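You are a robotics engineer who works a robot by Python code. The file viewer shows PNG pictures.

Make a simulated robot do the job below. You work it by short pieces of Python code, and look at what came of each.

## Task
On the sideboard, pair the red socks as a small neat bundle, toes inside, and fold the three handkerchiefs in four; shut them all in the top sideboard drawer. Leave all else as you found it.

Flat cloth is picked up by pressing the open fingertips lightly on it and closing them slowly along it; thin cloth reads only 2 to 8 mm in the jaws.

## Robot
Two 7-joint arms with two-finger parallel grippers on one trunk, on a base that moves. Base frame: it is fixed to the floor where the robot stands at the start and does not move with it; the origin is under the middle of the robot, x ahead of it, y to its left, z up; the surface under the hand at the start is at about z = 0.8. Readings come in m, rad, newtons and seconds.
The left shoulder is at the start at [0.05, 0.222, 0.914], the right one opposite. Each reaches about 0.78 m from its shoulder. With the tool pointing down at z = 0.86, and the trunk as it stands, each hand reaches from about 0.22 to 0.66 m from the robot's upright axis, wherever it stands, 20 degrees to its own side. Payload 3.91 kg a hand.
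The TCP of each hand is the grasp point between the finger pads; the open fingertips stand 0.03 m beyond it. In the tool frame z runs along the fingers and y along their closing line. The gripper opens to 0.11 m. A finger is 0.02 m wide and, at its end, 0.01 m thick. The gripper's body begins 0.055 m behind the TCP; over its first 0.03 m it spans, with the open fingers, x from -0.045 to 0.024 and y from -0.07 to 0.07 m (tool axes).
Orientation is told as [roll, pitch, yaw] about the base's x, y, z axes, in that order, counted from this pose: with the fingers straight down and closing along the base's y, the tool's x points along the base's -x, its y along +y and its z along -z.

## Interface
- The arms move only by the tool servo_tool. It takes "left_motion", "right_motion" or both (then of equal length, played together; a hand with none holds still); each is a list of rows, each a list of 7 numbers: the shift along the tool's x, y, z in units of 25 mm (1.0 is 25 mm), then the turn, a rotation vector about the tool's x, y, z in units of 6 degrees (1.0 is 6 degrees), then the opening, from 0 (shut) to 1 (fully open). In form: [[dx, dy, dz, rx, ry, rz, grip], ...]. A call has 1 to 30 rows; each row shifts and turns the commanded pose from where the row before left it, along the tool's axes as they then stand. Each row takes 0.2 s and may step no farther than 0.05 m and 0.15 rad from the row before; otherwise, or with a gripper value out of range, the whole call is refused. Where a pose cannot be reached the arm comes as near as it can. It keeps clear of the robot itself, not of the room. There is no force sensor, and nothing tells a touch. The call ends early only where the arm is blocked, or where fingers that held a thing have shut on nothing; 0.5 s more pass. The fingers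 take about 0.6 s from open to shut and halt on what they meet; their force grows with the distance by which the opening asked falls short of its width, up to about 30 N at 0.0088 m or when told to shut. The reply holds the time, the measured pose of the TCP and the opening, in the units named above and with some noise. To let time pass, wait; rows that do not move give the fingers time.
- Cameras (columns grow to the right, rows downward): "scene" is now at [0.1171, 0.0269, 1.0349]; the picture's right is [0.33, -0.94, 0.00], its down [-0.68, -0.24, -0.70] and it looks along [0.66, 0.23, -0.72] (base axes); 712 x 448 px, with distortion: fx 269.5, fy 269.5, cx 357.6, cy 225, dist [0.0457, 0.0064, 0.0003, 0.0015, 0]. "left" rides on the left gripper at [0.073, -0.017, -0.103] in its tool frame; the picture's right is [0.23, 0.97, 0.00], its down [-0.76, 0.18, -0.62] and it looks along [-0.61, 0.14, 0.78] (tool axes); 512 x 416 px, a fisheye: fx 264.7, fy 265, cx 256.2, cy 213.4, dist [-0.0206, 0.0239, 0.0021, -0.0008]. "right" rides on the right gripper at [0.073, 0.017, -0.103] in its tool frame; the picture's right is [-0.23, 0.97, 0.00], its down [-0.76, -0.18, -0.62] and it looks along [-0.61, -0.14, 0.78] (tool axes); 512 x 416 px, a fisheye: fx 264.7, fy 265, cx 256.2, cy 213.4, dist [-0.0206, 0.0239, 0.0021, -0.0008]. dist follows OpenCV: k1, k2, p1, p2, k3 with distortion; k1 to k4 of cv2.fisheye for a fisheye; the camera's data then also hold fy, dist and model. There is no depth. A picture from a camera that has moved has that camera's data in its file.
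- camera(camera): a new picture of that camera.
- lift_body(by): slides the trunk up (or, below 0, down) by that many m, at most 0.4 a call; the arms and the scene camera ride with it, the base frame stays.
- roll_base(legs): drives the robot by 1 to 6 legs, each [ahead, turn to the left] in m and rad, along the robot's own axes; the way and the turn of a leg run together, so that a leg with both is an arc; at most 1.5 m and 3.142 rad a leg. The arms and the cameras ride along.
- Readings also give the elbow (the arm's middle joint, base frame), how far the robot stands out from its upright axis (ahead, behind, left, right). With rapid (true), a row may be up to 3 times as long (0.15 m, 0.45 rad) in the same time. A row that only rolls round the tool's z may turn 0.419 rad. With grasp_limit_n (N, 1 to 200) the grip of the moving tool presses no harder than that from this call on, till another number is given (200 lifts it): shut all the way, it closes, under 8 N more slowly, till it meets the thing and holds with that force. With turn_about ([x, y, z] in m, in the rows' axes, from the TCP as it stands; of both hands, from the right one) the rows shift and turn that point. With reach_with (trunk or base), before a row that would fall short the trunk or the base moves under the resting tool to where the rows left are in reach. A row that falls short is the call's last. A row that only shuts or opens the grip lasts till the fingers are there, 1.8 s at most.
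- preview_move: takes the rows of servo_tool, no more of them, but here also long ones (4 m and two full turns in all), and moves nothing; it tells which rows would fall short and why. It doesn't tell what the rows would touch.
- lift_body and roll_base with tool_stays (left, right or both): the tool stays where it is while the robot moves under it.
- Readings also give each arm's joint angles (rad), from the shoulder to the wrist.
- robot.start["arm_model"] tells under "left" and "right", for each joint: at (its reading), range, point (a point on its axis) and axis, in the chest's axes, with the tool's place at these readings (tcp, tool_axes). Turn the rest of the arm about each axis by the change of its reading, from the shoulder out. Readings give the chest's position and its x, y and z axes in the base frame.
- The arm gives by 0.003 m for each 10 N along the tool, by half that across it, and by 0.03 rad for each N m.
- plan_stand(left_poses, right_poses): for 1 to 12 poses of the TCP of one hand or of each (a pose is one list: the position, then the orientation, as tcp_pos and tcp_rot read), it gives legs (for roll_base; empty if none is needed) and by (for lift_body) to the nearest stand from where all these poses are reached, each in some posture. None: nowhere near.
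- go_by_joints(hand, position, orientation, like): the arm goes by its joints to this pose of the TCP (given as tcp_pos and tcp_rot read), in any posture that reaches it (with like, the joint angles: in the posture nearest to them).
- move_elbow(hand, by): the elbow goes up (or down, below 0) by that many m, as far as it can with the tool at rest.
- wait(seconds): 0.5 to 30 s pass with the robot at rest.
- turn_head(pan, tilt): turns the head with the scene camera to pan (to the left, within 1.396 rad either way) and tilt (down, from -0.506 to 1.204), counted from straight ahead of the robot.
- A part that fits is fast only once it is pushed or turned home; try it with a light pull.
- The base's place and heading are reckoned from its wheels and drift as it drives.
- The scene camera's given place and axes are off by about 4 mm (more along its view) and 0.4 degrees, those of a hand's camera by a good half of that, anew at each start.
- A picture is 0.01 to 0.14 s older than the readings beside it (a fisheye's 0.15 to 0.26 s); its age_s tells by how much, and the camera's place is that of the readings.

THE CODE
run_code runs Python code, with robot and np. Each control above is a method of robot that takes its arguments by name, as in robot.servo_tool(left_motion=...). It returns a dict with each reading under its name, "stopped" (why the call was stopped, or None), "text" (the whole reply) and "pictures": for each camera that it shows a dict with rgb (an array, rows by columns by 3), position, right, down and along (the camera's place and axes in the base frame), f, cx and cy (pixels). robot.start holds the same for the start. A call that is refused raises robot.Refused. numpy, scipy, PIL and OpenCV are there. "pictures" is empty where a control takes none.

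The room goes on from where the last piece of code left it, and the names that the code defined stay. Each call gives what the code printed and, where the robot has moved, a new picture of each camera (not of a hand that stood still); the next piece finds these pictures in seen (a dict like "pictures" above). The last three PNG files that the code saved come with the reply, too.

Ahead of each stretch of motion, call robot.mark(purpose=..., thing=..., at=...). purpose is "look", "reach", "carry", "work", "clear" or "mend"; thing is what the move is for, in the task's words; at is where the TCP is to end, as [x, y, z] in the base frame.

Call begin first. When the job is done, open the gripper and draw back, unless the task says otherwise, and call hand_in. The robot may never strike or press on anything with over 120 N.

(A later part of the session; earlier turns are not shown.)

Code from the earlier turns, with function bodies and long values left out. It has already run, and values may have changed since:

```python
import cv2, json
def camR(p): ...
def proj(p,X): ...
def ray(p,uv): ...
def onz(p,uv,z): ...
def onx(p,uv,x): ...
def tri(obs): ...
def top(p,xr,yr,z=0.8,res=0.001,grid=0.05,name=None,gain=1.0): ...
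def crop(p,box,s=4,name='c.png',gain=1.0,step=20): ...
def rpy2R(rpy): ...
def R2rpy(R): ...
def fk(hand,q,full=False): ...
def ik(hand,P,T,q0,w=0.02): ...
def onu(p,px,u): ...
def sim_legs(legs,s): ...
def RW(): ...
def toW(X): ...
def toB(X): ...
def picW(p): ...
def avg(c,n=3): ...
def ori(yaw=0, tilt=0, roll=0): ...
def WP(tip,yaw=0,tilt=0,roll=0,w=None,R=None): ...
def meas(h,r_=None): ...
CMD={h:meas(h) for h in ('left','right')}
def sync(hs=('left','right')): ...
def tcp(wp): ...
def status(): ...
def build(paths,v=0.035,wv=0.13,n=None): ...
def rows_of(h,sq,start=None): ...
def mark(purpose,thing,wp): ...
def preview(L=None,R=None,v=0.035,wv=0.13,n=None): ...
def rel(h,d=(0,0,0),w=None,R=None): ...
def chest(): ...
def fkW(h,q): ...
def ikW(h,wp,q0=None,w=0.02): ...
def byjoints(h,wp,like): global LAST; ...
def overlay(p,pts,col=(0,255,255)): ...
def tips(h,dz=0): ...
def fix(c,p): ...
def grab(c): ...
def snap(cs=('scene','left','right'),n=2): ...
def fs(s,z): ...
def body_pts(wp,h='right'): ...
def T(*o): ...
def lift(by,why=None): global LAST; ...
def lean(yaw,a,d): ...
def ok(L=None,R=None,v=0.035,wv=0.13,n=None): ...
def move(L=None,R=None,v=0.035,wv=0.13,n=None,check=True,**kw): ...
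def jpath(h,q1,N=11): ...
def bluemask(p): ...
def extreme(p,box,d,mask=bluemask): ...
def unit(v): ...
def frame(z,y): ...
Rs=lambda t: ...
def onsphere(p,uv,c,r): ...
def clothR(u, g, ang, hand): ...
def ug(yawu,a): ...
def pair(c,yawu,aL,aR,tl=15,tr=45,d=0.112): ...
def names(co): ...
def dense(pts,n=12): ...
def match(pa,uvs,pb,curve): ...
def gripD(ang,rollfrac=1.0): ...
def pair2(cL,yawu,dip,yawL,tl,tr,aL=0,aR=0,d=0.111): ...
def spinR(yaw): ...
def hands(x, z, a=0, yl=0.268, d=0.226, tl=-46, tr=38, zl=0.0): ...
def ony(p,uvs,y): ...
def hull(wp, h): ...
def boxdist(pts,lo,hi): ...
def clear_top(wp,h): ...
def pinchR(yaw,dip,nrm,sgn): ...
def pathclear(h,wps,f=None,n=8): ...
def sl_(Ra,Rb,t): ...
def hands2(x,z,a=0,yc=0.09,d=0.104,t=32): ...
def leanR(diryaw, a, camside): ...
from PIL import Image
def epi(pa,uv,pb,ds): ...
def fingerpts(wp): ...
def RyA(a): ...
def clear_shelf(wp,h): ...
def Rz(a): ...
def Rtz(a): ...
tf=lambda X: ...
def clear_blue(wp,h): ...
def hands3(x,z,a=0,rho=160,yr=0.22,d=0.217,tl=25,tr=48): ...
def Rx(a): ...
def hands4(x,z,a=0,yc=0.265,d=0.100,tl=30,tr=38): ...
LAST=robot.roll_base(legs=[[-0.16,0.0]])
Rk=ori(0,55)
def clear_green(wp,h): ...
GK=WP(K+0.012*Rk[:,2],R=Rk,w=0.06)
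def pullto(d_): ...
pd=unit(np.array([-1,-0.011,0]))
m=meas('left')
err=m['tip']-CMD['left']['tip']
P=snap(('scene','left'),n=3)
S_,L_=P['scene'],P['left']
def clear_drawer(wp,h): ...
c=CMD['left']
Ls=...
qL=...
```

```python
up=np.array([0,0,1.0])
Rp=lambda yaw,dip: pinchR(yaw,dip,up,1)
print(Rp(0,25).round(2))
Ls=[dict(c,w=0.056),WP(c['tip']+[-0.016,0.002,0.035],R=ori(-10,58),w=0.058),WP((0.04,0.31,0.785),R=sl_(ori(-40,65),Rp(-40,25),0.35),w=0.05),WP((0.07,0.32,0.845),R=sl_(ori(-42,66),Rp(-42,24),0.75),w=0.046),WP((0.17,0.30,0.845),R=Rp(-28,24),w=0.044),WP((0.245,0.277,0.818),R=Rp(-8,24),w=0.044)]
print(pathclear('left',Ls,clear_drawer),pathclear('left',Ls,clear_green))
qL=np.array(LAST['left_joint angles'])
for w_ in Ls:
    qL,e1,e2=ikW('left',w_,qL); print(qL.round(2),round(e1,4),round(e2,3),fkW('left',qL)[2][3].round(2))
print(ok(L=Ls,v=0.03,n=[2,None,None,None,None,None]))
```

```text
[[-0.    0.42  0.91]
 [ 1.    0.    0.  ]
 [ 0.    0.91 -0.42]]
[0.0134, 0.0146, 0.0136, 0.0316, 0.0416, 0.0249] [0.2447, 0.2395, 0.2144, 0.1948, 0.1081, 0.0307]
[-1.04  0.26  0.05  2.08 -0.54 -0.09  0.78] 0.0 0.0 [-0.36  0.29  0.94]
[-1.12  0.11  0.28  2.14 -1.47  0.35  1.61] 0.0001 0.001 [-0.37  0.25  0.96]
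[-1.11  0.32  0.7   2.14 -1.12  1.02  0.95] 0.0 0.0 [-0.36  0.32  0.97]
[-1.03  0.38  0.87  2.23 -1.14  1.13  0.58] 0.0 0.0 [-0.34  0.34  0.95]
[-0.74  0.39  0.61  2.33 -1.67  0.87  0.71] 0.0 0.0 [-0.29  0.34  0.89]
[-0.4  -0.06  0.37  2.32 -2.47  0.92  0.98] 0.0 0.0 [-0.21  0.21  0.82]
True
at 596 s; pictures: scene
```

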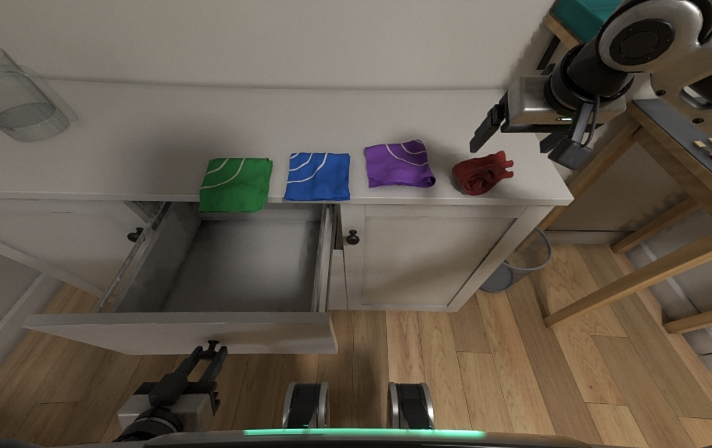

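```python
LsB=[dict(c,w=0.056),WP(c['tip']+[-0.012,0.002,0.032],R=ori(0,44),w=0.058),WP((0.045,0.30,0.735),R=ori(-22,48),w=0.056),WP((0.042,0.32,0.79),R=sl_(ori(-42,62),Rp(-42,28),0.35),w=0.05),WP((0.07,0.32,0.845),R=sl_(ori(-44,66),Rp(-44,24),0.75),w=0.046),WP((0.17,0.30,0.845),R=Rp(-28,24),w=0.044),WP((0.245,0.277,0.818),R=Rp(-8,24),w=0.044)]
later=[WP((0.312,0.27,0.795),R=Rp(0,22),w=0),WP((0.31,0.275,0.86),R=Rp(0,45),w=0),WP((0.28,0.30,0.90),R=Rp(20,70),w=0),WP((0.225,0.37,0.84),R=ori(0,0,12),w=0),WP((0.225,0.41,0.70),R=ori(0,0,20),w=0),WP((0.225,0.335,0.575),R=ori(0,0,42),w=0)]
for nm,pp in (('A',Ls),('B',LsB)):
    qL=np.array(LAST['left_joint angles']); print(nm,pathclear('left',pp,clear_drawer))
    sq=build({'left':pp+later},0.02,0.1)['left']; out=[]
    for i,w_ in enumerate(sq):
        qL,e1,e2=ikW('left',w_,qL)
        if any(np.allclose(w_['tip'],x['tip']) for x in pp+later): print('  ',qL.round(2),round(e1,4),round(e2,3),fkW('left',qL)[2][3].round(2))
    s1_=build({'left':pp},0.03,0.14)['left']; 
    old=CMD['left']; CMD['left']=s1_[-1]; s2_=build({'left':later},0.12,0.6)['left']; CMD['left']=old
    print(len(s1_),len(s2_))
    if len(s1_)+len(s2_)<=30: print(robot.preview_move(left_motion=rows_of('left',s1_+s2_))['text'][:500])
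```

```text
A [0.0134, 0.0146, 0.0136, 0.0316, 0.0416, 0.0249]
   [-1.04  0.26  0.05  2.08 -0.54 -0.09  0.78] 0.0 0.0 [-0.36  0.29  0.94]
   [-1.12  0.11  0.28  2.14 -1.47  0.35  1.61] 0.0001 0.001 [-0.37  0.25  0.96]
   [-1.11  0.32  0.7   2.14 -1.12  1.02  0.95] 0.0 0.0 [-0.36  0.32  0.97]
   [-1.02  0.38  0.87  2.23 -1.14  1.13  0.58] 0.0 0.0 [-0.34  0.34  0.95]
   [-0.79  0.45  0.6   2.33 -1.65  0.79  0.72] 0.0 0.0 [-0.29  0.36  0.91]
   [-0.44  0.08  0.3   2.32 -2.51  0.83  1.13] 0.0 0.0 [-0.23  0.25  0.83]
   [-0.23 -0.11  0.23  2.11 -2.79  0.74  1.15] 0.0 0.0 [-0.16  0.19  0.81]
   [ 0.15  0.64 -0.15  2.25 -2.73  1.45  2.04] 0.0 0.0 [-0.06  0.4   0.87]
   [ 0.68  0.83 -0.43  2.09 -2.28  1.98  2.55] 0.0 0.0 [0.02 0.44 0.96]
   [ 0.17  0.46  0.17  2.06 -2.83  1.98  2.97] 0.0408 0.286 [-0.05  0.36  0.85]
   [ 0.15  0.51  0.04  1.71 -2.83  1.84  2.97] 0.014 0.187 [-0.06  0.37  0.85]
   [ 0.24  0.46 -0.35  1.3  -2.83  1.48  2.97] 0.0421 0.631 [-0.04  0.35  0.85]
22 10
B [0.0134, 0.0147, 0.0142, 0.0102, 0.0341, 0.0416, 0.0249]
   [-1.04  0.26  0.05  2.08 -0.54 -0.09  0.78] 0.0 0.0 [-0.36  0.29  0.94]
   [-1.12  0.31  0.11  2.32  0.05 -0.44  0.27] 0.0003 0.001 [-0.36  0.31  0.97]
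   [-1.12  0.19  0.53  2.34  1.29 -0.75 -1.03] 0.0 0.0 [-0.37  0.28  0.96]
   [-1.04  0.3   0.78  2.15  1.91 -1.15 -2.07] 0.0 0.0 [-0.35  0.32  0.95]
   [-0.93  0.33  0.89  2.22  1.95 -1.25 -2.53] 0.0 0.0 [-0.33  0.33  0.93]
   [-0.7   0.34  0.63  2.33  1.45 -0.93 -2.44] 0.0 0.0 [-0.28  0.33  0.88]
   [-0.42 -0.    0.34  2.32  0.66 -0.88 -2.1 ] 0.0 0.0 [-0.22  0.22  0.83]
   [-0.21 -0.17  0.27  2.11  0.38 -0.76 -2.08] 0.0 0.0 [-0.16  0.17  0.81]
   [ 0.19 -0.12  0.26  2.25  0.06 -1.65 -1.87] 0.0 0.0 [-0.04  0.19  0.82]
   [ 0.6  -0.37  0.4   2.1  -0.64 -1.98 -1.95] 0.0169 0.104 [0.06 0.12 0.88]
   [ 0.7  -0.37  0.69  1.95 -0.98 -1.98 -1.06] 0.0052 0.015 [0.08 0.13 0.9 ]
   [ 0.45 -0.35  0.76  1.73 -0.8  -1.55 -0.85] 0.0 0.0 [0.02 0.13 0.86]
   [ 0.19 -0.36  0.4   1.23 -1.18 -1.2  -0.01] 0.0 0.0 [-0.04  0.13  0.83]
24 10
at 596 s; pictures: none, as the robot has not moved
```

```python
Rp=lambda yaw,dip: pinchR(yaw,dip,up,-1)
pts=fkW('left',np.array(LAST['left_joint angles']))[2]; print(np.round(pts,3), meas('left')['tip'])
def arm_clear(h,q):
    P_,T_,pts=fkW(h,np.array(q)); el=pts[3]; wr=pts[5]
    seg=np.array([el+(wr-el)*f for f in np.linspace(0,1,15)])
    b=min(boxdist(seg,(0.080,0.043,0.53),(0.104,0.522,0.772)).min(),boxdist(seg,(0.08,0.058,0.53),(0.45,0.098,0.745)).min(),boxdist(seg,(0.08,0.462,0.53),(0.45,0.502,0.745)).min(),boxdist(seg,(0.319,-0.42,0.772),(0.75,1.0,0.80)).min())
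    return round(float(b-0.055),3)
LsB=[dict(c,w=0.056),WP(c['tip']+[-0.013,0.002,0.032],R=ori(0,45),w=0.058),WP((0.042,0.30,0.735),R=ori(-22,48),w=0.056),WP((0.04,0.325,0.795),R=sl_(ori(-42,62),Rp(-42,28),0.3),w=0.05),WP((0.07,0.325,0.85),R=sl_(ori(-44,66),Rp(-44,24),0.75),w=0.046),WP((0.17,0.305,0.845),R=Rp(-30,24),w=0.044),WP((0.245,0.28,0.82),R=Rp(-12,24),w=0.044)]
qL=np.array(LAST['left_joint angles']); print(pathclear('left',LsB,clear_drawer))
for w_ in build({'left':LsB},0.02,0.1)['left']:
    qL,e1,e2=ikW('left',w_,qL)
    if any(np.allclose(w_['tip'],x['tip']) for x in LsB): print('  ',qL.round(2),round(e1,4),round(e2,3),fkW('left',qL)[2][3].round(2),arm_clear('left',qL))
print(ok(L=LsB,v=0.03,wv=0.14,n=[2]+[None]*6))
```

```text
[[-0.114  0.155  1.106]
 [-0.115  0.22   1.106]
 [-0.191  0.241  1.062]
 [-0.356  0.29   0.944]
 [-0.287  0.29   0.88 ]
 [-0.12   0.278  0.778]
 [-0.075  0.278  0.747]] [0.06077994 0.27768131 0.6527682 ]
[0.0134, 0.0149, 0.0172, 0.0173, 0.0264, 0.0436, 0.0284]
   [-1.04  0.26  0.05  2.08 -0.54 -0.09  0.78] 0.0 0.0 [-0.36  0.29  0.94] 0.145
   [-1.12  0.23  0.14  2.31  0.17 -0.42  0.1 ] 0.0004 0.001 [-0.37  0.29  0.96] 0.144
   [-1.12  0.17  0.55  2.34  1.3  -0.77 -1.05] 0.0 0.0 [-0.37  0.27  0.96] 0.164
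   [-1.08  0.34  0.79  2.15  1.96 -1.12 -1.07] 0.0 0.0 [-0.35  0.33  0.96] 0.168
   [-1.12  0.49  0.87  2.21  2.12 -1.05 -0.28] 0.0 0.0 [-0.34  0.37  0.98] 0.173
   [-1.08  0.83  0.59  2.3   1.82 -0.39  0.57] 0.0 0.0 [-0.28  0.44  1.  ] 0.128
   [-0.51  0.37  0.24  2.3   0.67 -0.69  1.34] 0.0 0.0 [-0.24  0.33  0.86] 0.086
PREVIEW left hand would fall short: row 11, 12, 13, 14, 15, 16, 17, 18, 19, 20, 23 (row 11: joint 1, 7 at its end (1 is at the shoulder); short by 0.016 m and 0.122 rad; another posture of the arm reaches the last pose; with reach_with the robot looks for a place from which the rows are in reach)
False
at 596 s; pictures: scene
```

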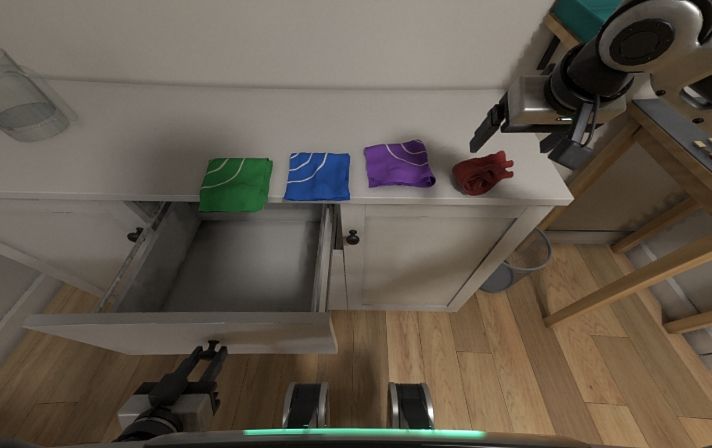

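```python
for dz in (0.04,0.06,0.08):
  for nm,pp in (('pitch',[WP(c['tip']+[-0.014,0.002,0.03],R=ori(0,50),w=0.058),WP((0.05,0.285,0.795-dz),R=ori(-5,48),w=0.056),WP((0.12,0.285,0.815-dz),R=ori(-5,52),w=0.05),WP((0.19,0.285,0.84-dz),R=sl_(ori(-8,60),Rp(-8,26),0.5),w=0.046),WP((0.245,0.28,0.82-dz),R=Rp(-8,24),w=0.044)]),
               ('flat',[WP(c['tip']+[-0.014,0.002,0.03],R=ori(0,57),w=0.058),WP((0.045,0.285,0.815-dz),R=ori(-5,60),w=0.056),WP((0.12,0.285,0.835-dz),R=sl_(ori(-8,62),Rp(-8,26),0.3),w=0.05),WP((0.19,0.285,0.84-dz),R=sl_(ori(-8,62),Rp(-8,26),0.7),w=0.046),WP((0.245,0.28,0.82-dz),R=Rp(-8,24),w=0.044)])):
    print(dz,nm,ok(L=[dict(c,w=0.056)]+pp,v=0.03,wv=0.14))
```

```text
0.04 pitch True
0.04 flat True
0.06 pitch True
0.06 flat True
0.08 pitch True
0.08 flat True
at 596 s; pictures: scene
```

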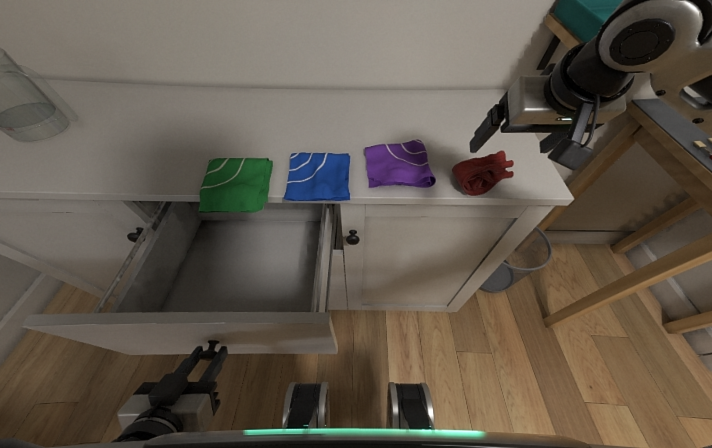

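```python
def rise(dz): return [dict(c,w=0.056),WP(c['tip']+[-0.014,0.002,0.03],R=ori(0,57),w=0.058),WP((0.045,0.285,0.805-dz),R=ori(-5,60),w=0.056),WP((0.12,0.285,0.828-dz),R=sl_(ori(-8,62),Rp(-8,26),0.3),w=0.05),WP((0.19,0.285,0.835-dz),R=sl_(ori(-8,62),Rp(-8,26),0.7),w=0.046),WP((0.245,0.28,0.82-dz),R=Rp(-8,24),w=0.044)]
print(pathclear('left',rise(0),clear_drawer))
for dz in (0,0.02): print(dz,ok(L=rise(dz),v=0.03,wv=0.14))
```

```text
[0.0134, 0.0152, 0.027, 0.0282, 0.0354, 0.0257]
PREVIEW left hand would fall short: row 8, 9, 10, 12 (row 8: joint 4 at its end (1 is at the shoulder); short by 0.012 m and 0.0 rad; another posture of the arm reaches the last pose; with reach_with the robot looks for a place from which the rows are in reach)
0 False
0.02 True
at 596 s; pictures: scene
```

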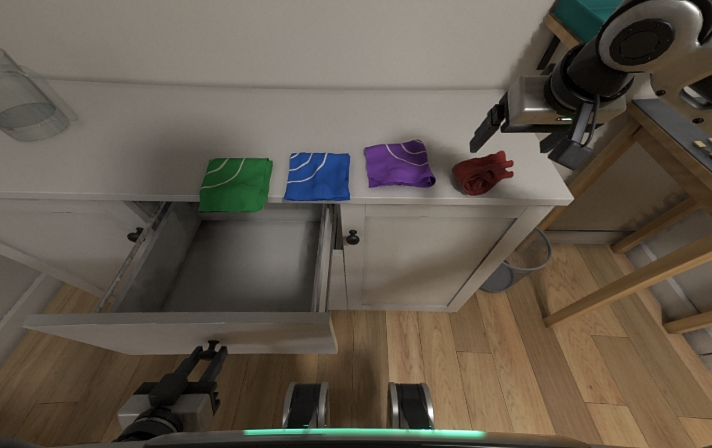

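```python
pp=rise(0)
mark('clear','top sideboard drawer',pp[1])
move(L=pp[:2],v=0.02,n=[2,None],quiet=True)
mark('reach','green handkerchief',pp[-1])
lift(0.035)
print(pathclear('left',pp[2:],clear_drawer))
move(L=pp[2:],v=0.03,wv=0.14)
P=snap(n=3); S_,L_,R_=P['scene'],P['left'],P['right']
Image.fromarray(np.clip(cv2.resize(L_['rgb'],None,fx=2.5,fy=2.5,interpolation=cv2.INTER_CUBIC)*1.7,0,255).astype(np.uint8)).save('b.png')
crop(S_,(0,150,420,448),3,'a.png',1.8,20)
```

```text
left tip [0.0467 0.2806 0.7174] err(mm) [-0.1  0.7 -0.3] rot err [ 0.1 -0.   0.1] w 0.0592 q [-1.15  0.23  0.1   2.17 -0.58 -0.04  0.82] elb [-0.37  0.28  1.  ]
right tip [ 0.3258 -0.2341  0.9591] err(mm) [ 0.8  0.9 -0.9] rot err [ 0.2 -0.2 -0.1] w 0.0995 q [ 1.03  0.93 -0.85  2.05  1.04 -1.69  0.91] elb [ 0.07 -0.45  1.05]
chest [-0.16  -0.003  1.14 ] t 598.4 stopped None
[0.0272, 0.0282, 0.0354, 0.0257]
left tip [0.2452 0.2799 0.8204] err(mm) [ 0.2 -0.1  0.4] rot err [-0.3 -0.1 -0.1] w 0.0443 q [-0.49  1.01 -0.24  2.22 -0.45 -0.52  2.87] elb [-0.18  0.47  0.99]
right tip [ 0.3257 -0.2341  0.9592] err(mm) [ 0.7  0.9 -0.8] rot err [ 0.2 -0.2 -0.1] w 0.0995 q [ 1.03  0.93 -0.85  2.05  1.04 -1.69  0.91] elb [ 0.07 -0.45  1.05]
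chest [-0.16  -0.003  1.14 ] t 604.6 stopped None
at 605 s; pictures: scene, right, left, b.png, a.png
```

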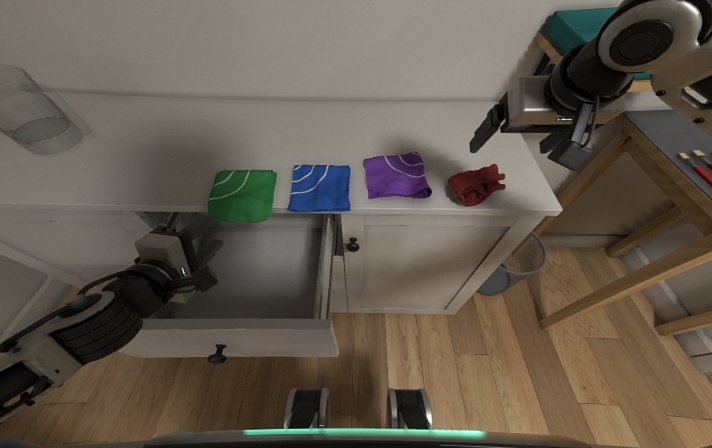

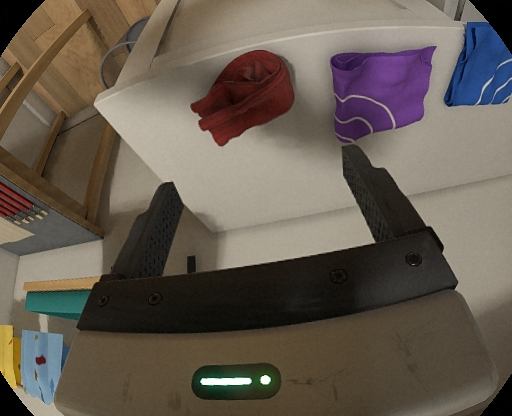

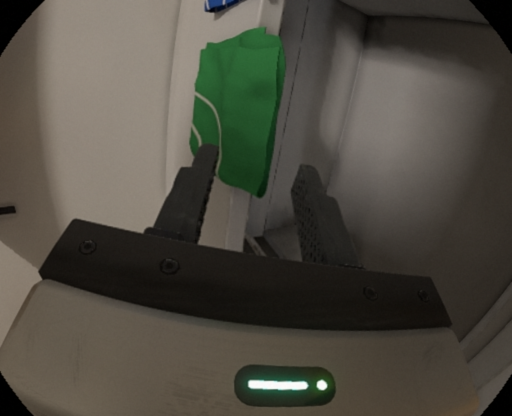

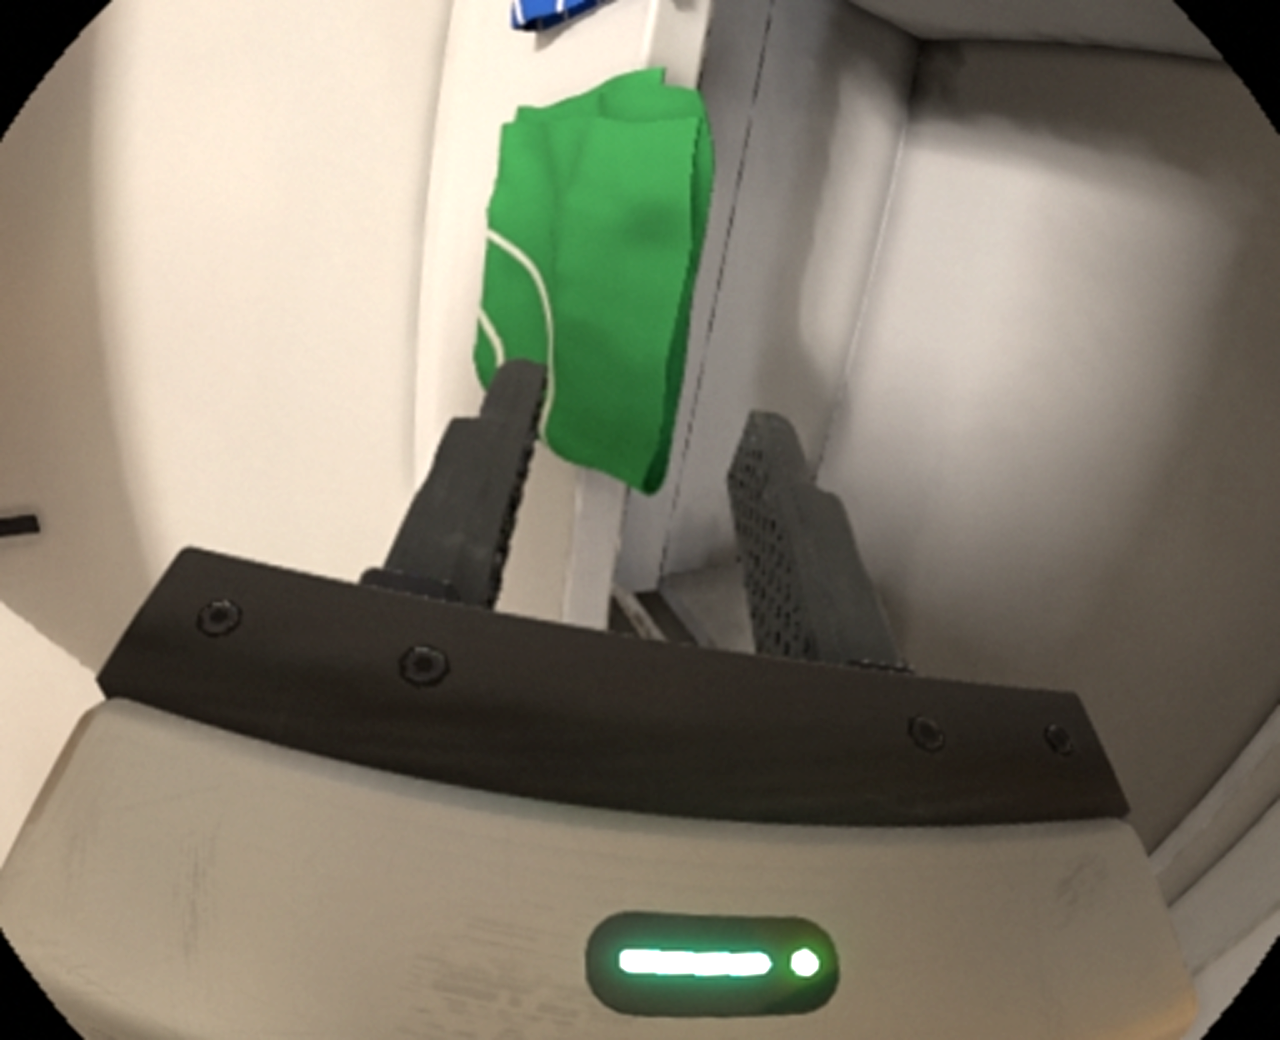

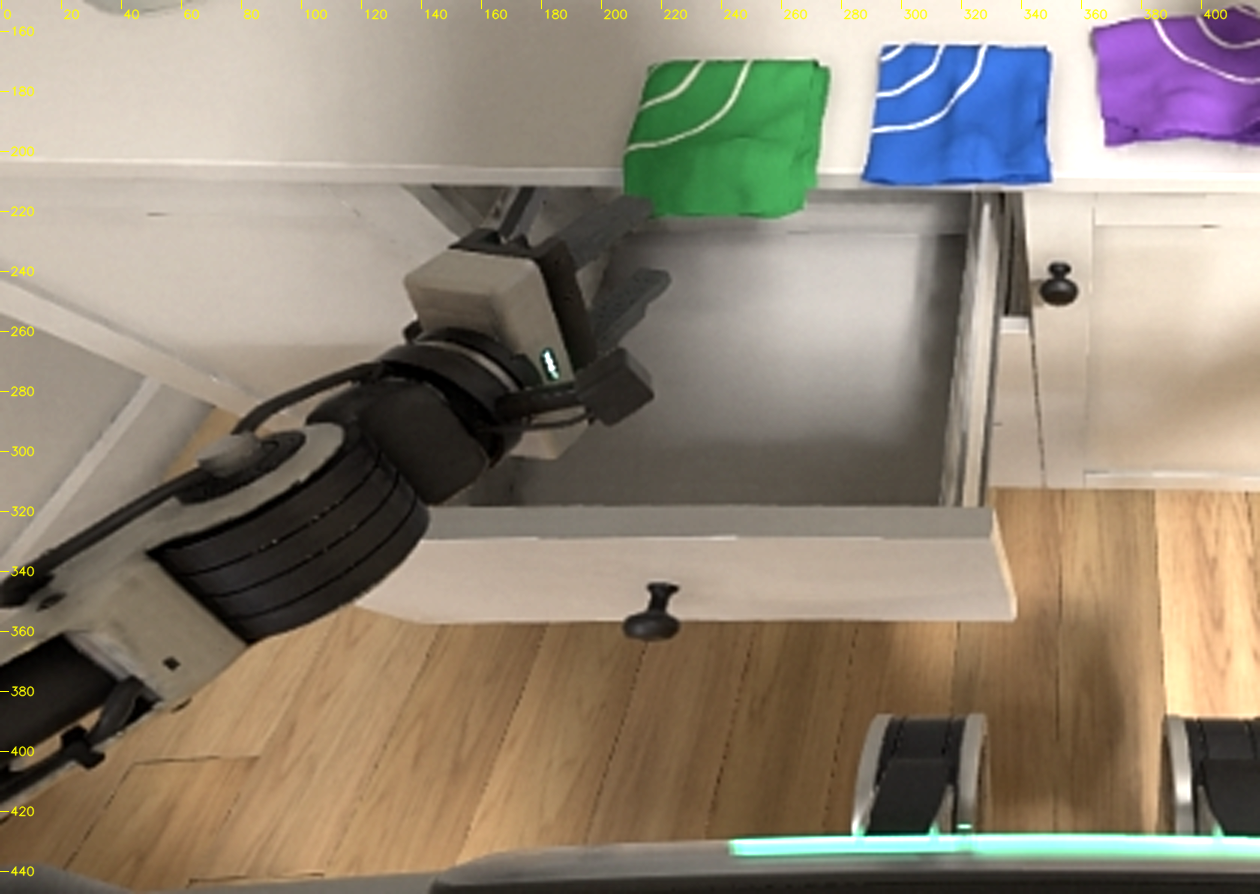

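```python
crop(L_,(300,0,512,130),5,'a.png',2.2,10); crop(S_,(250,195,350,335),7,'b.png',1.9,10)
cs=np.array([(215,226.3),(262,226.5),(300,227),(320,227.5),(335,227.7)],float)
for r in match(L_,[(367,16),(360.5,55),(352,100),(340,148)],S_,cs): print('back floor',[(x[0].round(4),x[1].round(1),round(x[2],4)) for x in r])
Sold=dict(S_); Sold['position']=S_['position']-[0,0,0.034]
print('floor left',onz(Sold,[(202,220),(180,270),(162,311)],0.565).round(3))
print('wall top inner (y=.455)',ony(Sold,[(176,201),(116,311)],0.455).round(3))
print('wall top outer',ony(Sold,[(171,201),(109,311)],0.467).round(3))
print('rail',ony(Sold,[(163,201),(96,311)],0.461).round(3))
print('front top',onz(S_,[(330,318.5),(330,328.5),(150,318.5)],0.765).round(3), onx(S_,[(330,328.5),(338,355)],0.083).round(3))
cg=np.array([(208,218),(215,221.5),(235,221),(255,222),(266,220.5)],float)
for r in match(L_,[(278,60),(275,100),(268,145),(264,185)],S_,cg): print('green top edge',[(x[0].round(4),x[1].round(1),round(x[2],4)) for x in r])
print('slab edge',onz(L_,[(261,10),(231,200),(226,240)],0.80).round(4))
```

```text
back floor [(array([0.3992, 0.1073, 0.6099]), array([323.8, 227.6]), np.float64(0.0011))]
back floor [(array([0.4094, 0.1652, 0.5953]), array([305. , 227.1]), np.float64(0.0013))]
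back floor [(array([0.4108, 0.2364, 0.5886]), array([281. , 226.8]), np.float64(0.0043))]
back floor [(array([0.4132, 0.3168, 0.5833]), array([254.2, 226.5]), np.float64(0.0056))]
floor left [[0.427 0.473 0.565]
 [0.265 0.47  0.565]
 [0.159 0.467 0.565]]
wall top inner (y=.455) [[0.383 0.455 0.702]
 [0.117 0.455 0.696]]
wall top outer [[0.383 0.467 0.702]
 [0.117 0.467 0.697]]
rail [[0.361 0.461 0.728]
 [0.108 0.461 0.727]]
front top [[0.097 0.051 0.765]
 [0.08  0.05  0.765]
 [0.094 0.362 0.765]] [[0.083 0.051 0.753]
 [0.083 0.051 0.517]]
green top edge [(array([0.2755, 0.2161, 0.8036]), array([255., 222.]), np.float64(0.0001))]
green top edge [(array([0.2817, 0.2439, 0.7962]), array([243.3, 221.4]), np.float64(0.0002))]
green top edge [(array([0.2823, 0.2777, 0.7942]), array([226.7, 221.2]), np.float64(0.0015))]
green top edge [(array([0.2925, 0.316 , 0.7842]), array([212.1, 220. ]), np.float64(0.0008))]
slab edge [[0.324  0.1741 0.8   ]
 [0.3188 0.3441 0.8   ]
 [0.3172 0.3901 0.8   ]]
at 605 s; pictures: a.png, b.png
```

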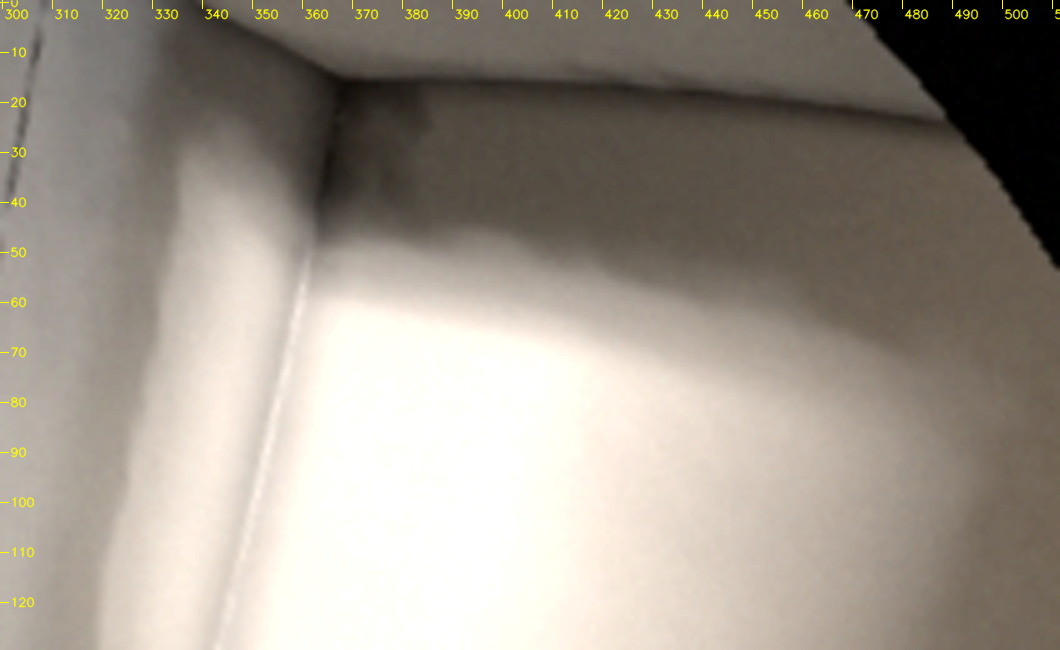

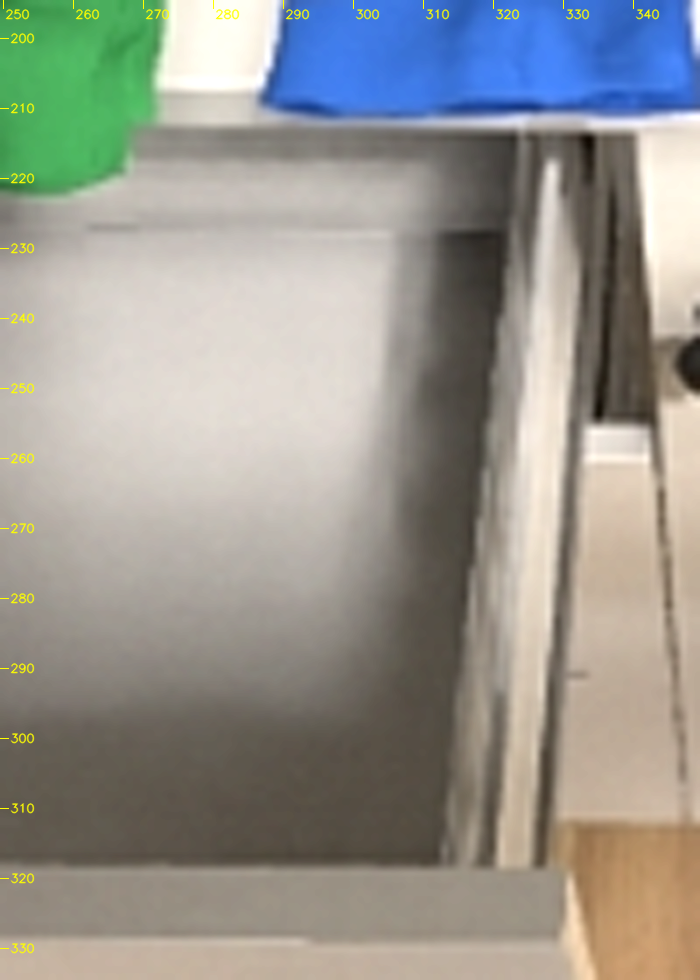

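```python
crop(L_,(420,240,512,400),6,'a.png',2.4,10)
for zf in (0.55,0.56,0.57,0.58,0.59,0.60,0.61):
    r_=onz(L_,[(367,15.5),(400,15.7),(440,18.3),(480,23)],zf); l_=onz(Sold,[(202,220),(180,270),(162,311)],zf)
    b1_=onz(L_,[(367,15.5),(360.5,52),(350,100)],zf); b2_=onz(S_,[(300,227),(270,226.6)],zf)
    print(zf,'right y',r_[:,1].round(3),'left y',l_[:,1].round(3),'sum',(r_[:,1].mean()+l_[:,1].mean()).round(3),'back x',b1_[:,0].round(3),b2_[:,0].round(3),l_[0,0].round(3))
print(L_['position'])
```

```text
0.55 right y [0.081 0.08  0.079 0.078] left y [0.484 0.481 0.478] sum 0.56 back x [0.459 0.455 0.452] [0.443 0.442] 0.438
0.56 right y [0.085 0.084 0.083 0.082] left y [0.476 0.474 0.471] sum 0.557 back x [0.449 0.445 0.443] [0.436 0.435] 0.431
0.57 right y [0.09  0.088 0.088 0.087] left y [0.469 0.466 0.464] sum 0.554 back x [0.439 0.436 0.433] [0.429 0.428] 0.424
0.58 right y [0.094 0.093 0.092 0.091] left y [0.462 0.459 0.456] sum 0.551 back x [0.429 0.426 0.423] [0.422 0.421] 0.416
0.59 right y [0.098 0.097 0.096 0.095] left y [0.454 0.452 0.449] sum 0.548 back x [0.419 0.416 0.414] [0.415 0.414] 0.409
0.6 right y [0.102 0.101 0.101 0.1  ] left y [0.447 0.445 0.442] sum 0.546 back x [0.409 0.406 0.404] [0.408 0.407] 0.402
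0.61 right y [0.107 0.106 0.105 0.104] left y [0.44  0.437 0.435] sum 0.543 back x [0.399 0.396 0.394] [0.401 0.4  ] 0.394
[0.12129854 0.22575557 0.89063952]
at 605 s; pictures: a.png
```

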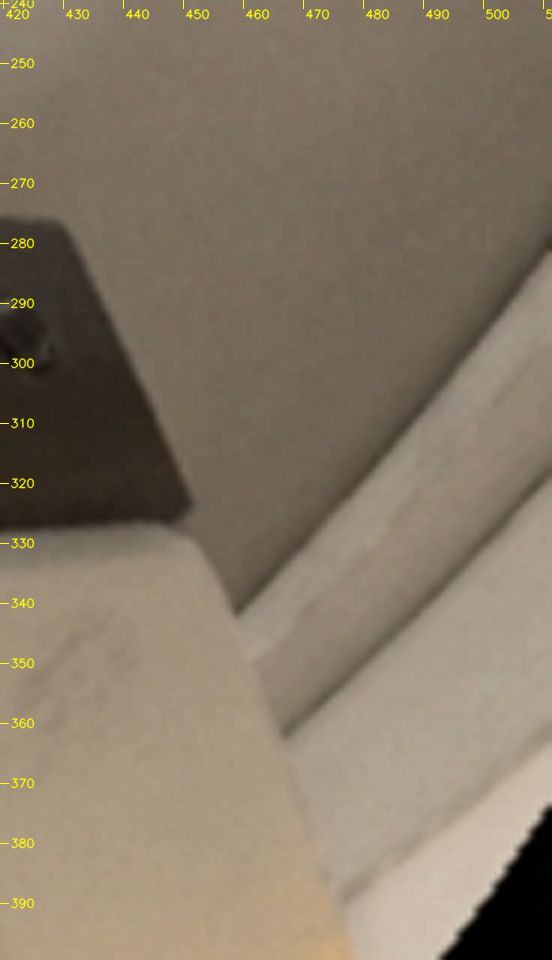

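```python
def clear_drawer(wp,h):
    p_=hull(wp,h)
    return min(boxdist(p_,(0.080,0.043,0.53),(0.104,0.522,0.770)).min(),boxdist(p_,(0.080,0.07,0.53),(0.116,0.49,0.715)).min(),boxdist(p_,(0.08,0.058,0.53),(0.45,0.094,0.742)).min(),boxdist(p_,(0.08,0.464,0.53),(0.45,0.502,0.742)).min())
Rg=Rp(-4,14); pc=np.array([0.3165,0.268,0.801])
g0=WP(pc-0.05*Rg[:,2],R=Rg,w=0.06); g1=WP(pc,R=Rg,w=0.06)
print(g0['tip'],pathclear('left',[g0,g1,dict(g1,w=0.004)]),pathclear('left',[g0,g1],clear_drawer))
def Rlay(lean_): return ori(0,0,-lean_)   # fingers lean toward -y
carry=[WP((0.315,0.268,0.835),R=Rp(-4,28),w=0),WP((0.305,0.268,0.89),R=Rp(-8,52),w=0),WP((0.26,0.25,0.90),R=sl_(Rp(-8,70),Rlay(15),0.5),w=0),WP((0.225,0.235,0.84),R=Rlay(15),w=0),WP((0.225,0.225,0.70),R=Rlay(18),w=0),WP((0.225,0.30,0.585),R=Rlay(32),w=0)]
qL=np.array(LAST['left_joint angles'])
for w_ in build({'left':[g0,g1]+carry},0.02,0.1)['left']:
    qL,e1,e2=ikW('left',w_,qL)
    if any(np.allclose(w_['tip'],x['tip']) for x in [g0,g1]+carry): print('  ',w_['tip'].round(3),qL.round(2),round(e1,4),round(e2,3),fkW('left',qL)[2][3].round(2),arm_clear('left',qL),round(clear_drawer(w_,'left'),3),round(clear_top(w_,'left'),3))
print(ok(L=[g0,g1]+carry,v=0.04,wv=0.15))
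```

```text
[0.26810339 0.27138422 0.81309609] [0.0574, 0.009, 0.009] [0.0135, 0.0178]
   [0.268 0.271 0.813] [-0.45  0.68 -0.22  2.09 -0.76 -0.39  2.89] 0.0 0.0 [-0.2   0.4   0.92] 0.043 0.014 0.057
   [0.316 0.268 0.801] [-0.23  0.67 -0.33  1.93 -0.69 -0.4   2.85] 0.0 0.0 [-0.16  0.4   0.9 ] 0.027 0.031 0.009
   [0.315 0.268 0.835] [-0.    0.97 -0.52  2.14 -0.08 -0.77  2.64] 0.0 0.0 [-0.1   0.46  0.96] 0.112 0.087 0.027
   [0.305 0.268 0.89 ] [ 0.47  1.08 -0.58  2.19  0.76 -1.25  2.26] 0.0 0.0 [-0.04  0.48  1.01] 0.207 0.17 0.086
   [0.26 0.25 0.9 ] [ 0.74  1.04 -0.67  2.04  1.3  -1.56  1.47] 0.0 0.0 [-0.    0.47  1.03] 0.217 0.191 0.113
   [0.225 0.235 0.84 ] [ 0.69  1.01 -0.78  1.96  1.37 -1.55  0.73] 0.0 0.0 [-0.    0.47  1.02] 0.2 0.13 0.092
   [0.225 0.225 0.7  ] [ 0.49  0.88 -0.89  1.69  1.2  -1.23  0.54] 0.0 0.0 [-0.02  0.44  0.97] 0.089 0.048 0.049
   [0.225 0.3   0.585] [ 0.4   0.71 -0.76  0.95  1.6  -1.1  -0.29] 0.0 0.0 [-0.02  0.41  0.93] -0.002 0.004 0.042
True
at 605 s; pictures: scene
```

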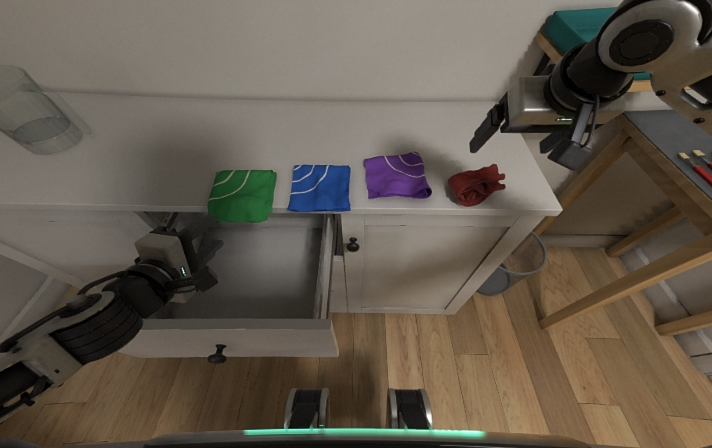

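```python
def Rlay(lean_): return ori(0,0,lean_)   # fingers lean toward +y
carry=[WP((0.315,0.268,0.835),R=Rp(-4,28),w=0),WP((0.305,0.272,0.89),R=Rp(-6,52),w=0),WP((0.265,0.31,0.90),R=sl_(Rp(-6,66),Rlay(12),0.5),w=0),WP((0.225,0.37,0.84),R=Rlay(12),w=0),WP((0.225,0.405,0.70),R=Rlay(20),w=0),WP((0.225,0.375,0.63),R=Rlay(34),w=0),WP((0.225,0.335,0.582),R=Rlay(45),w=0)]
qL=np.array(LAST['left_joint angles'])
for w_ in build({'left':[g0,g1]+carry},0.02,0.1)['left']:
    qL,e1,e2=ikW('left',w_,qL)
    if any(np.allclose(w_['tip'],x['tip']) for x in [g0,g1]+carry): print('  ',w_['tip'].round(3),qL.round(2),round(e1,4),round(e2,3),fkW('left',qL)[2][3].round(2),arm_clear('left',qL),round(clear_drawer(w_,'left'),3),round(clear_top(w_,'left'),3),round(hull(w_,'left')[:,2].min(),3))
print(ok(L=[g0,g1]+carry,v=0.04,wv=0.15))
```

```text
[0.268 0.271 0.813] [-0.45  0.68 -0.22  2.09 -0.76 -0.39  2.89] 0.0 0.0 [-0.2   0.4   0.92] 0.043 0.014 0.057 0.766
   [0.316 0.268 0.801] [-0.23  0.67 -0.33  1.93 -0.69 -0.4   2.85] 0.0 0.0 [-0.16  0.4   0.9 ] 0.027 0.031 0.009 0.754
   [0.315 0.268 0.835] [-0.    0.97 -0.52  2.14 -0.08 -0.77  2.64] 0.0 0.0 [-0.1   0.46  0.96] 0.112 0.087 0.027 0.813
   [0.305 0.272 0.89 ] [ 0.46  1.07 -0.57  2.19  0.74 -1.27  2.29] 0.0 0.0 [-0.04  0.48  1.01] 0.206 0.171 0.086 0.884
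   [0.265 0.31  0.9  ] [ 0.81  1.05 -0.71  1.97  1.19 -1.73  1.41] 0.0 0.0 [0.01 0.47 1.04] 0.224 0.195 0.11 0.898
   [0.225 0.37  0.84 ] [ 0.77  1.13 -0.9   1.93  1.09 -1.74  0.64] 0.0 0.0 [-0.01  0.49  1.05] 0.217 0.13 0.092 0.838
   [0.225 0.405 0.7  ] [ 0.61  1.   -1.07  1.65  0.77 -1.47  0.63] 0.0 0.0 [-0.01  0.46  1.  ] 0.087 0.038 0.049 0.697
   [0.225 0.375 0.63 ] [ 0.59  0.71 -1.23  1.4   0.45 -1.54  0.8 ] 0.0 0.0 [0.02 0.4  0.95] 0.04 0.014 0.042 0.624
   [0.225 0.335 0.582] [ 0.59  0.4  -1.35  1.03  0.28 -1.57  0.91] 0.0 0.0 [0.04 0.32 0.91] 0.003 0.014 0.042 0.575
True
at 605 s; pictures: scene
```

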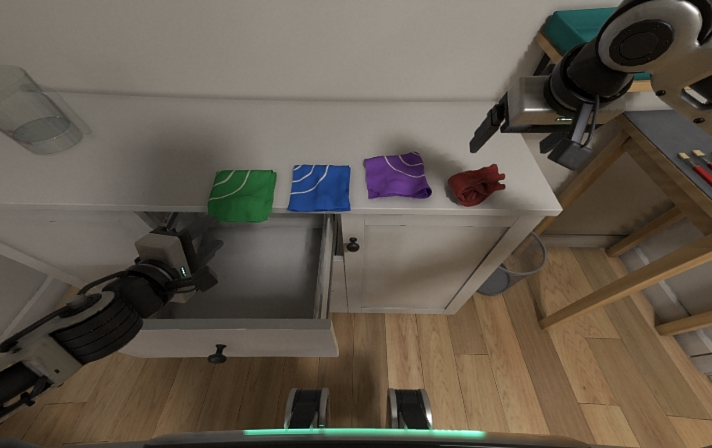

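```python
g0=WP(pc-0.05*Rg[:,2]+[0,0,-0.006],R=Rg,w=0.06)
print(pathclear('left',[g0,g1],clear_drawer))
mark('reach','green handkerchief',g1)
move(L=[g0,g1],v=0.016,wv=0.1)
P=snap(('scene','left'),n=3); S_,L_=P['scene'],P['left']; Lpin=L_
crop(L_,(160,20,380,270),4,'a.png',2.0,10); crop(L_,(300,0,512,130),5,'b.png',2.2,10)
```

```text
[0.0102, 0.0162]
left tip [0.316  0.2684 0.8021] err(mm) [-0.5  0.4  1.1] rot err [0.2 0.  0. ] w 0.0601 q [-0.28  0.55 -0.22  1.94 -0.5  -0.33  2.56] elb [-0.17  0.37  0.89]
right tip [ 0.3257 -0.2341  0.9594] err(mm) [ 0.7  0.9 -0.6] rot err [ 0.2 -0.2 -0.1] w 0.0995 q [ 1.03  0.93 -0.85  2.05  1.04 -1.69  0.91] elb [ 0.07 -0.45  1.05]
chest [-0.16  -0.003  1.141] t 606.2 stopped None
at 606 s; pictures: scene, left, a.png, b.png
```

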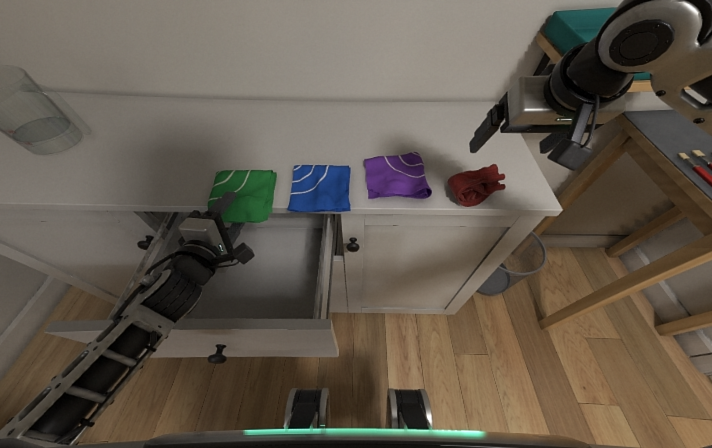

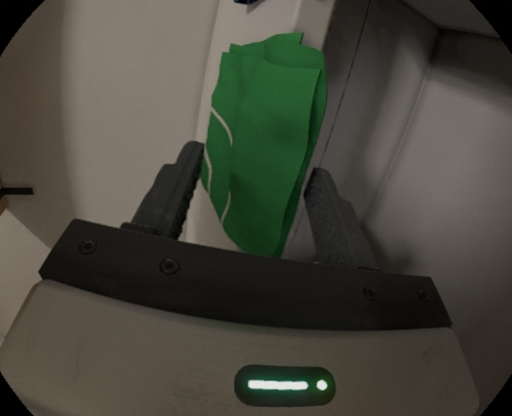

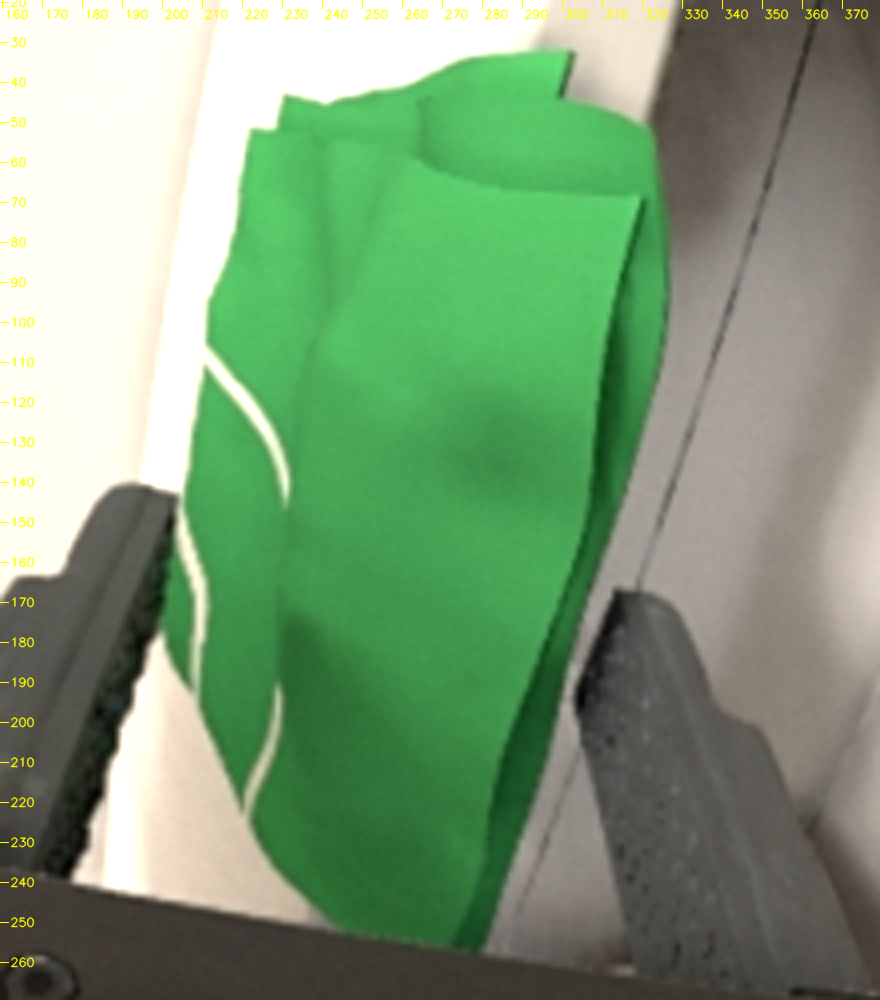

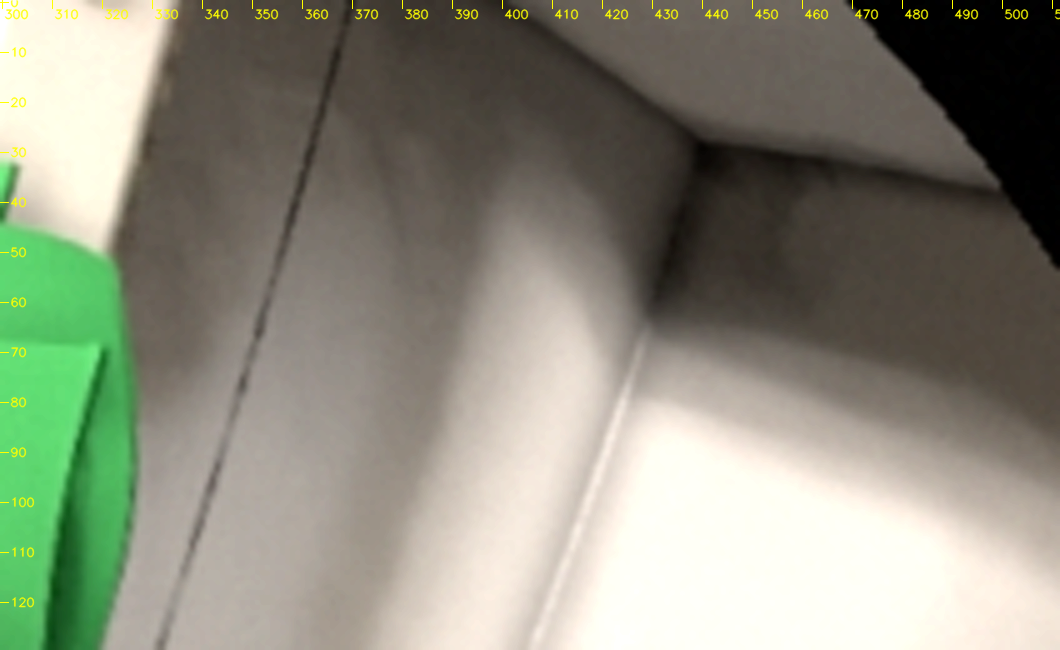

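```python
gc=WP(pc+[0.0015,0,0.003],R=Rg,w=0.0)
move(L=[dict(gc,w=0.012),gc,gc],n=[5,1,2])
P=snap(('scene','left'),n=2); S_,L_=P['scene'],P['left']
crop(L_,(160,20,380,270),4,'a.png',2.0,10)
```

```text
left tip [0.3172 0.2684 0.8046] err(mm) [-0.8  0.4  0.6] rot err [0.2 0.  0.1] w 0.0041 q [-0.27  0.56 -0.22  1.94 -0.49 -0.34  2.56] elb [-0.17  0.37  0.89]
right tip [ 0.3257 -0.234   0.9595] err(mm) [ 0.7  1.  -0.5] rot err [ 0.2 -0.2 -0.1] w 0.0995 q [ 1.03  0.93 -0.85  2.05  1.04 -1.69  0.91] elb [ 0.07 -0.45  1.06]
chest [-0.16  -0.003  1.141] t 608.8 stopped None
at 609 s; pictures: scene, left, a.png
```

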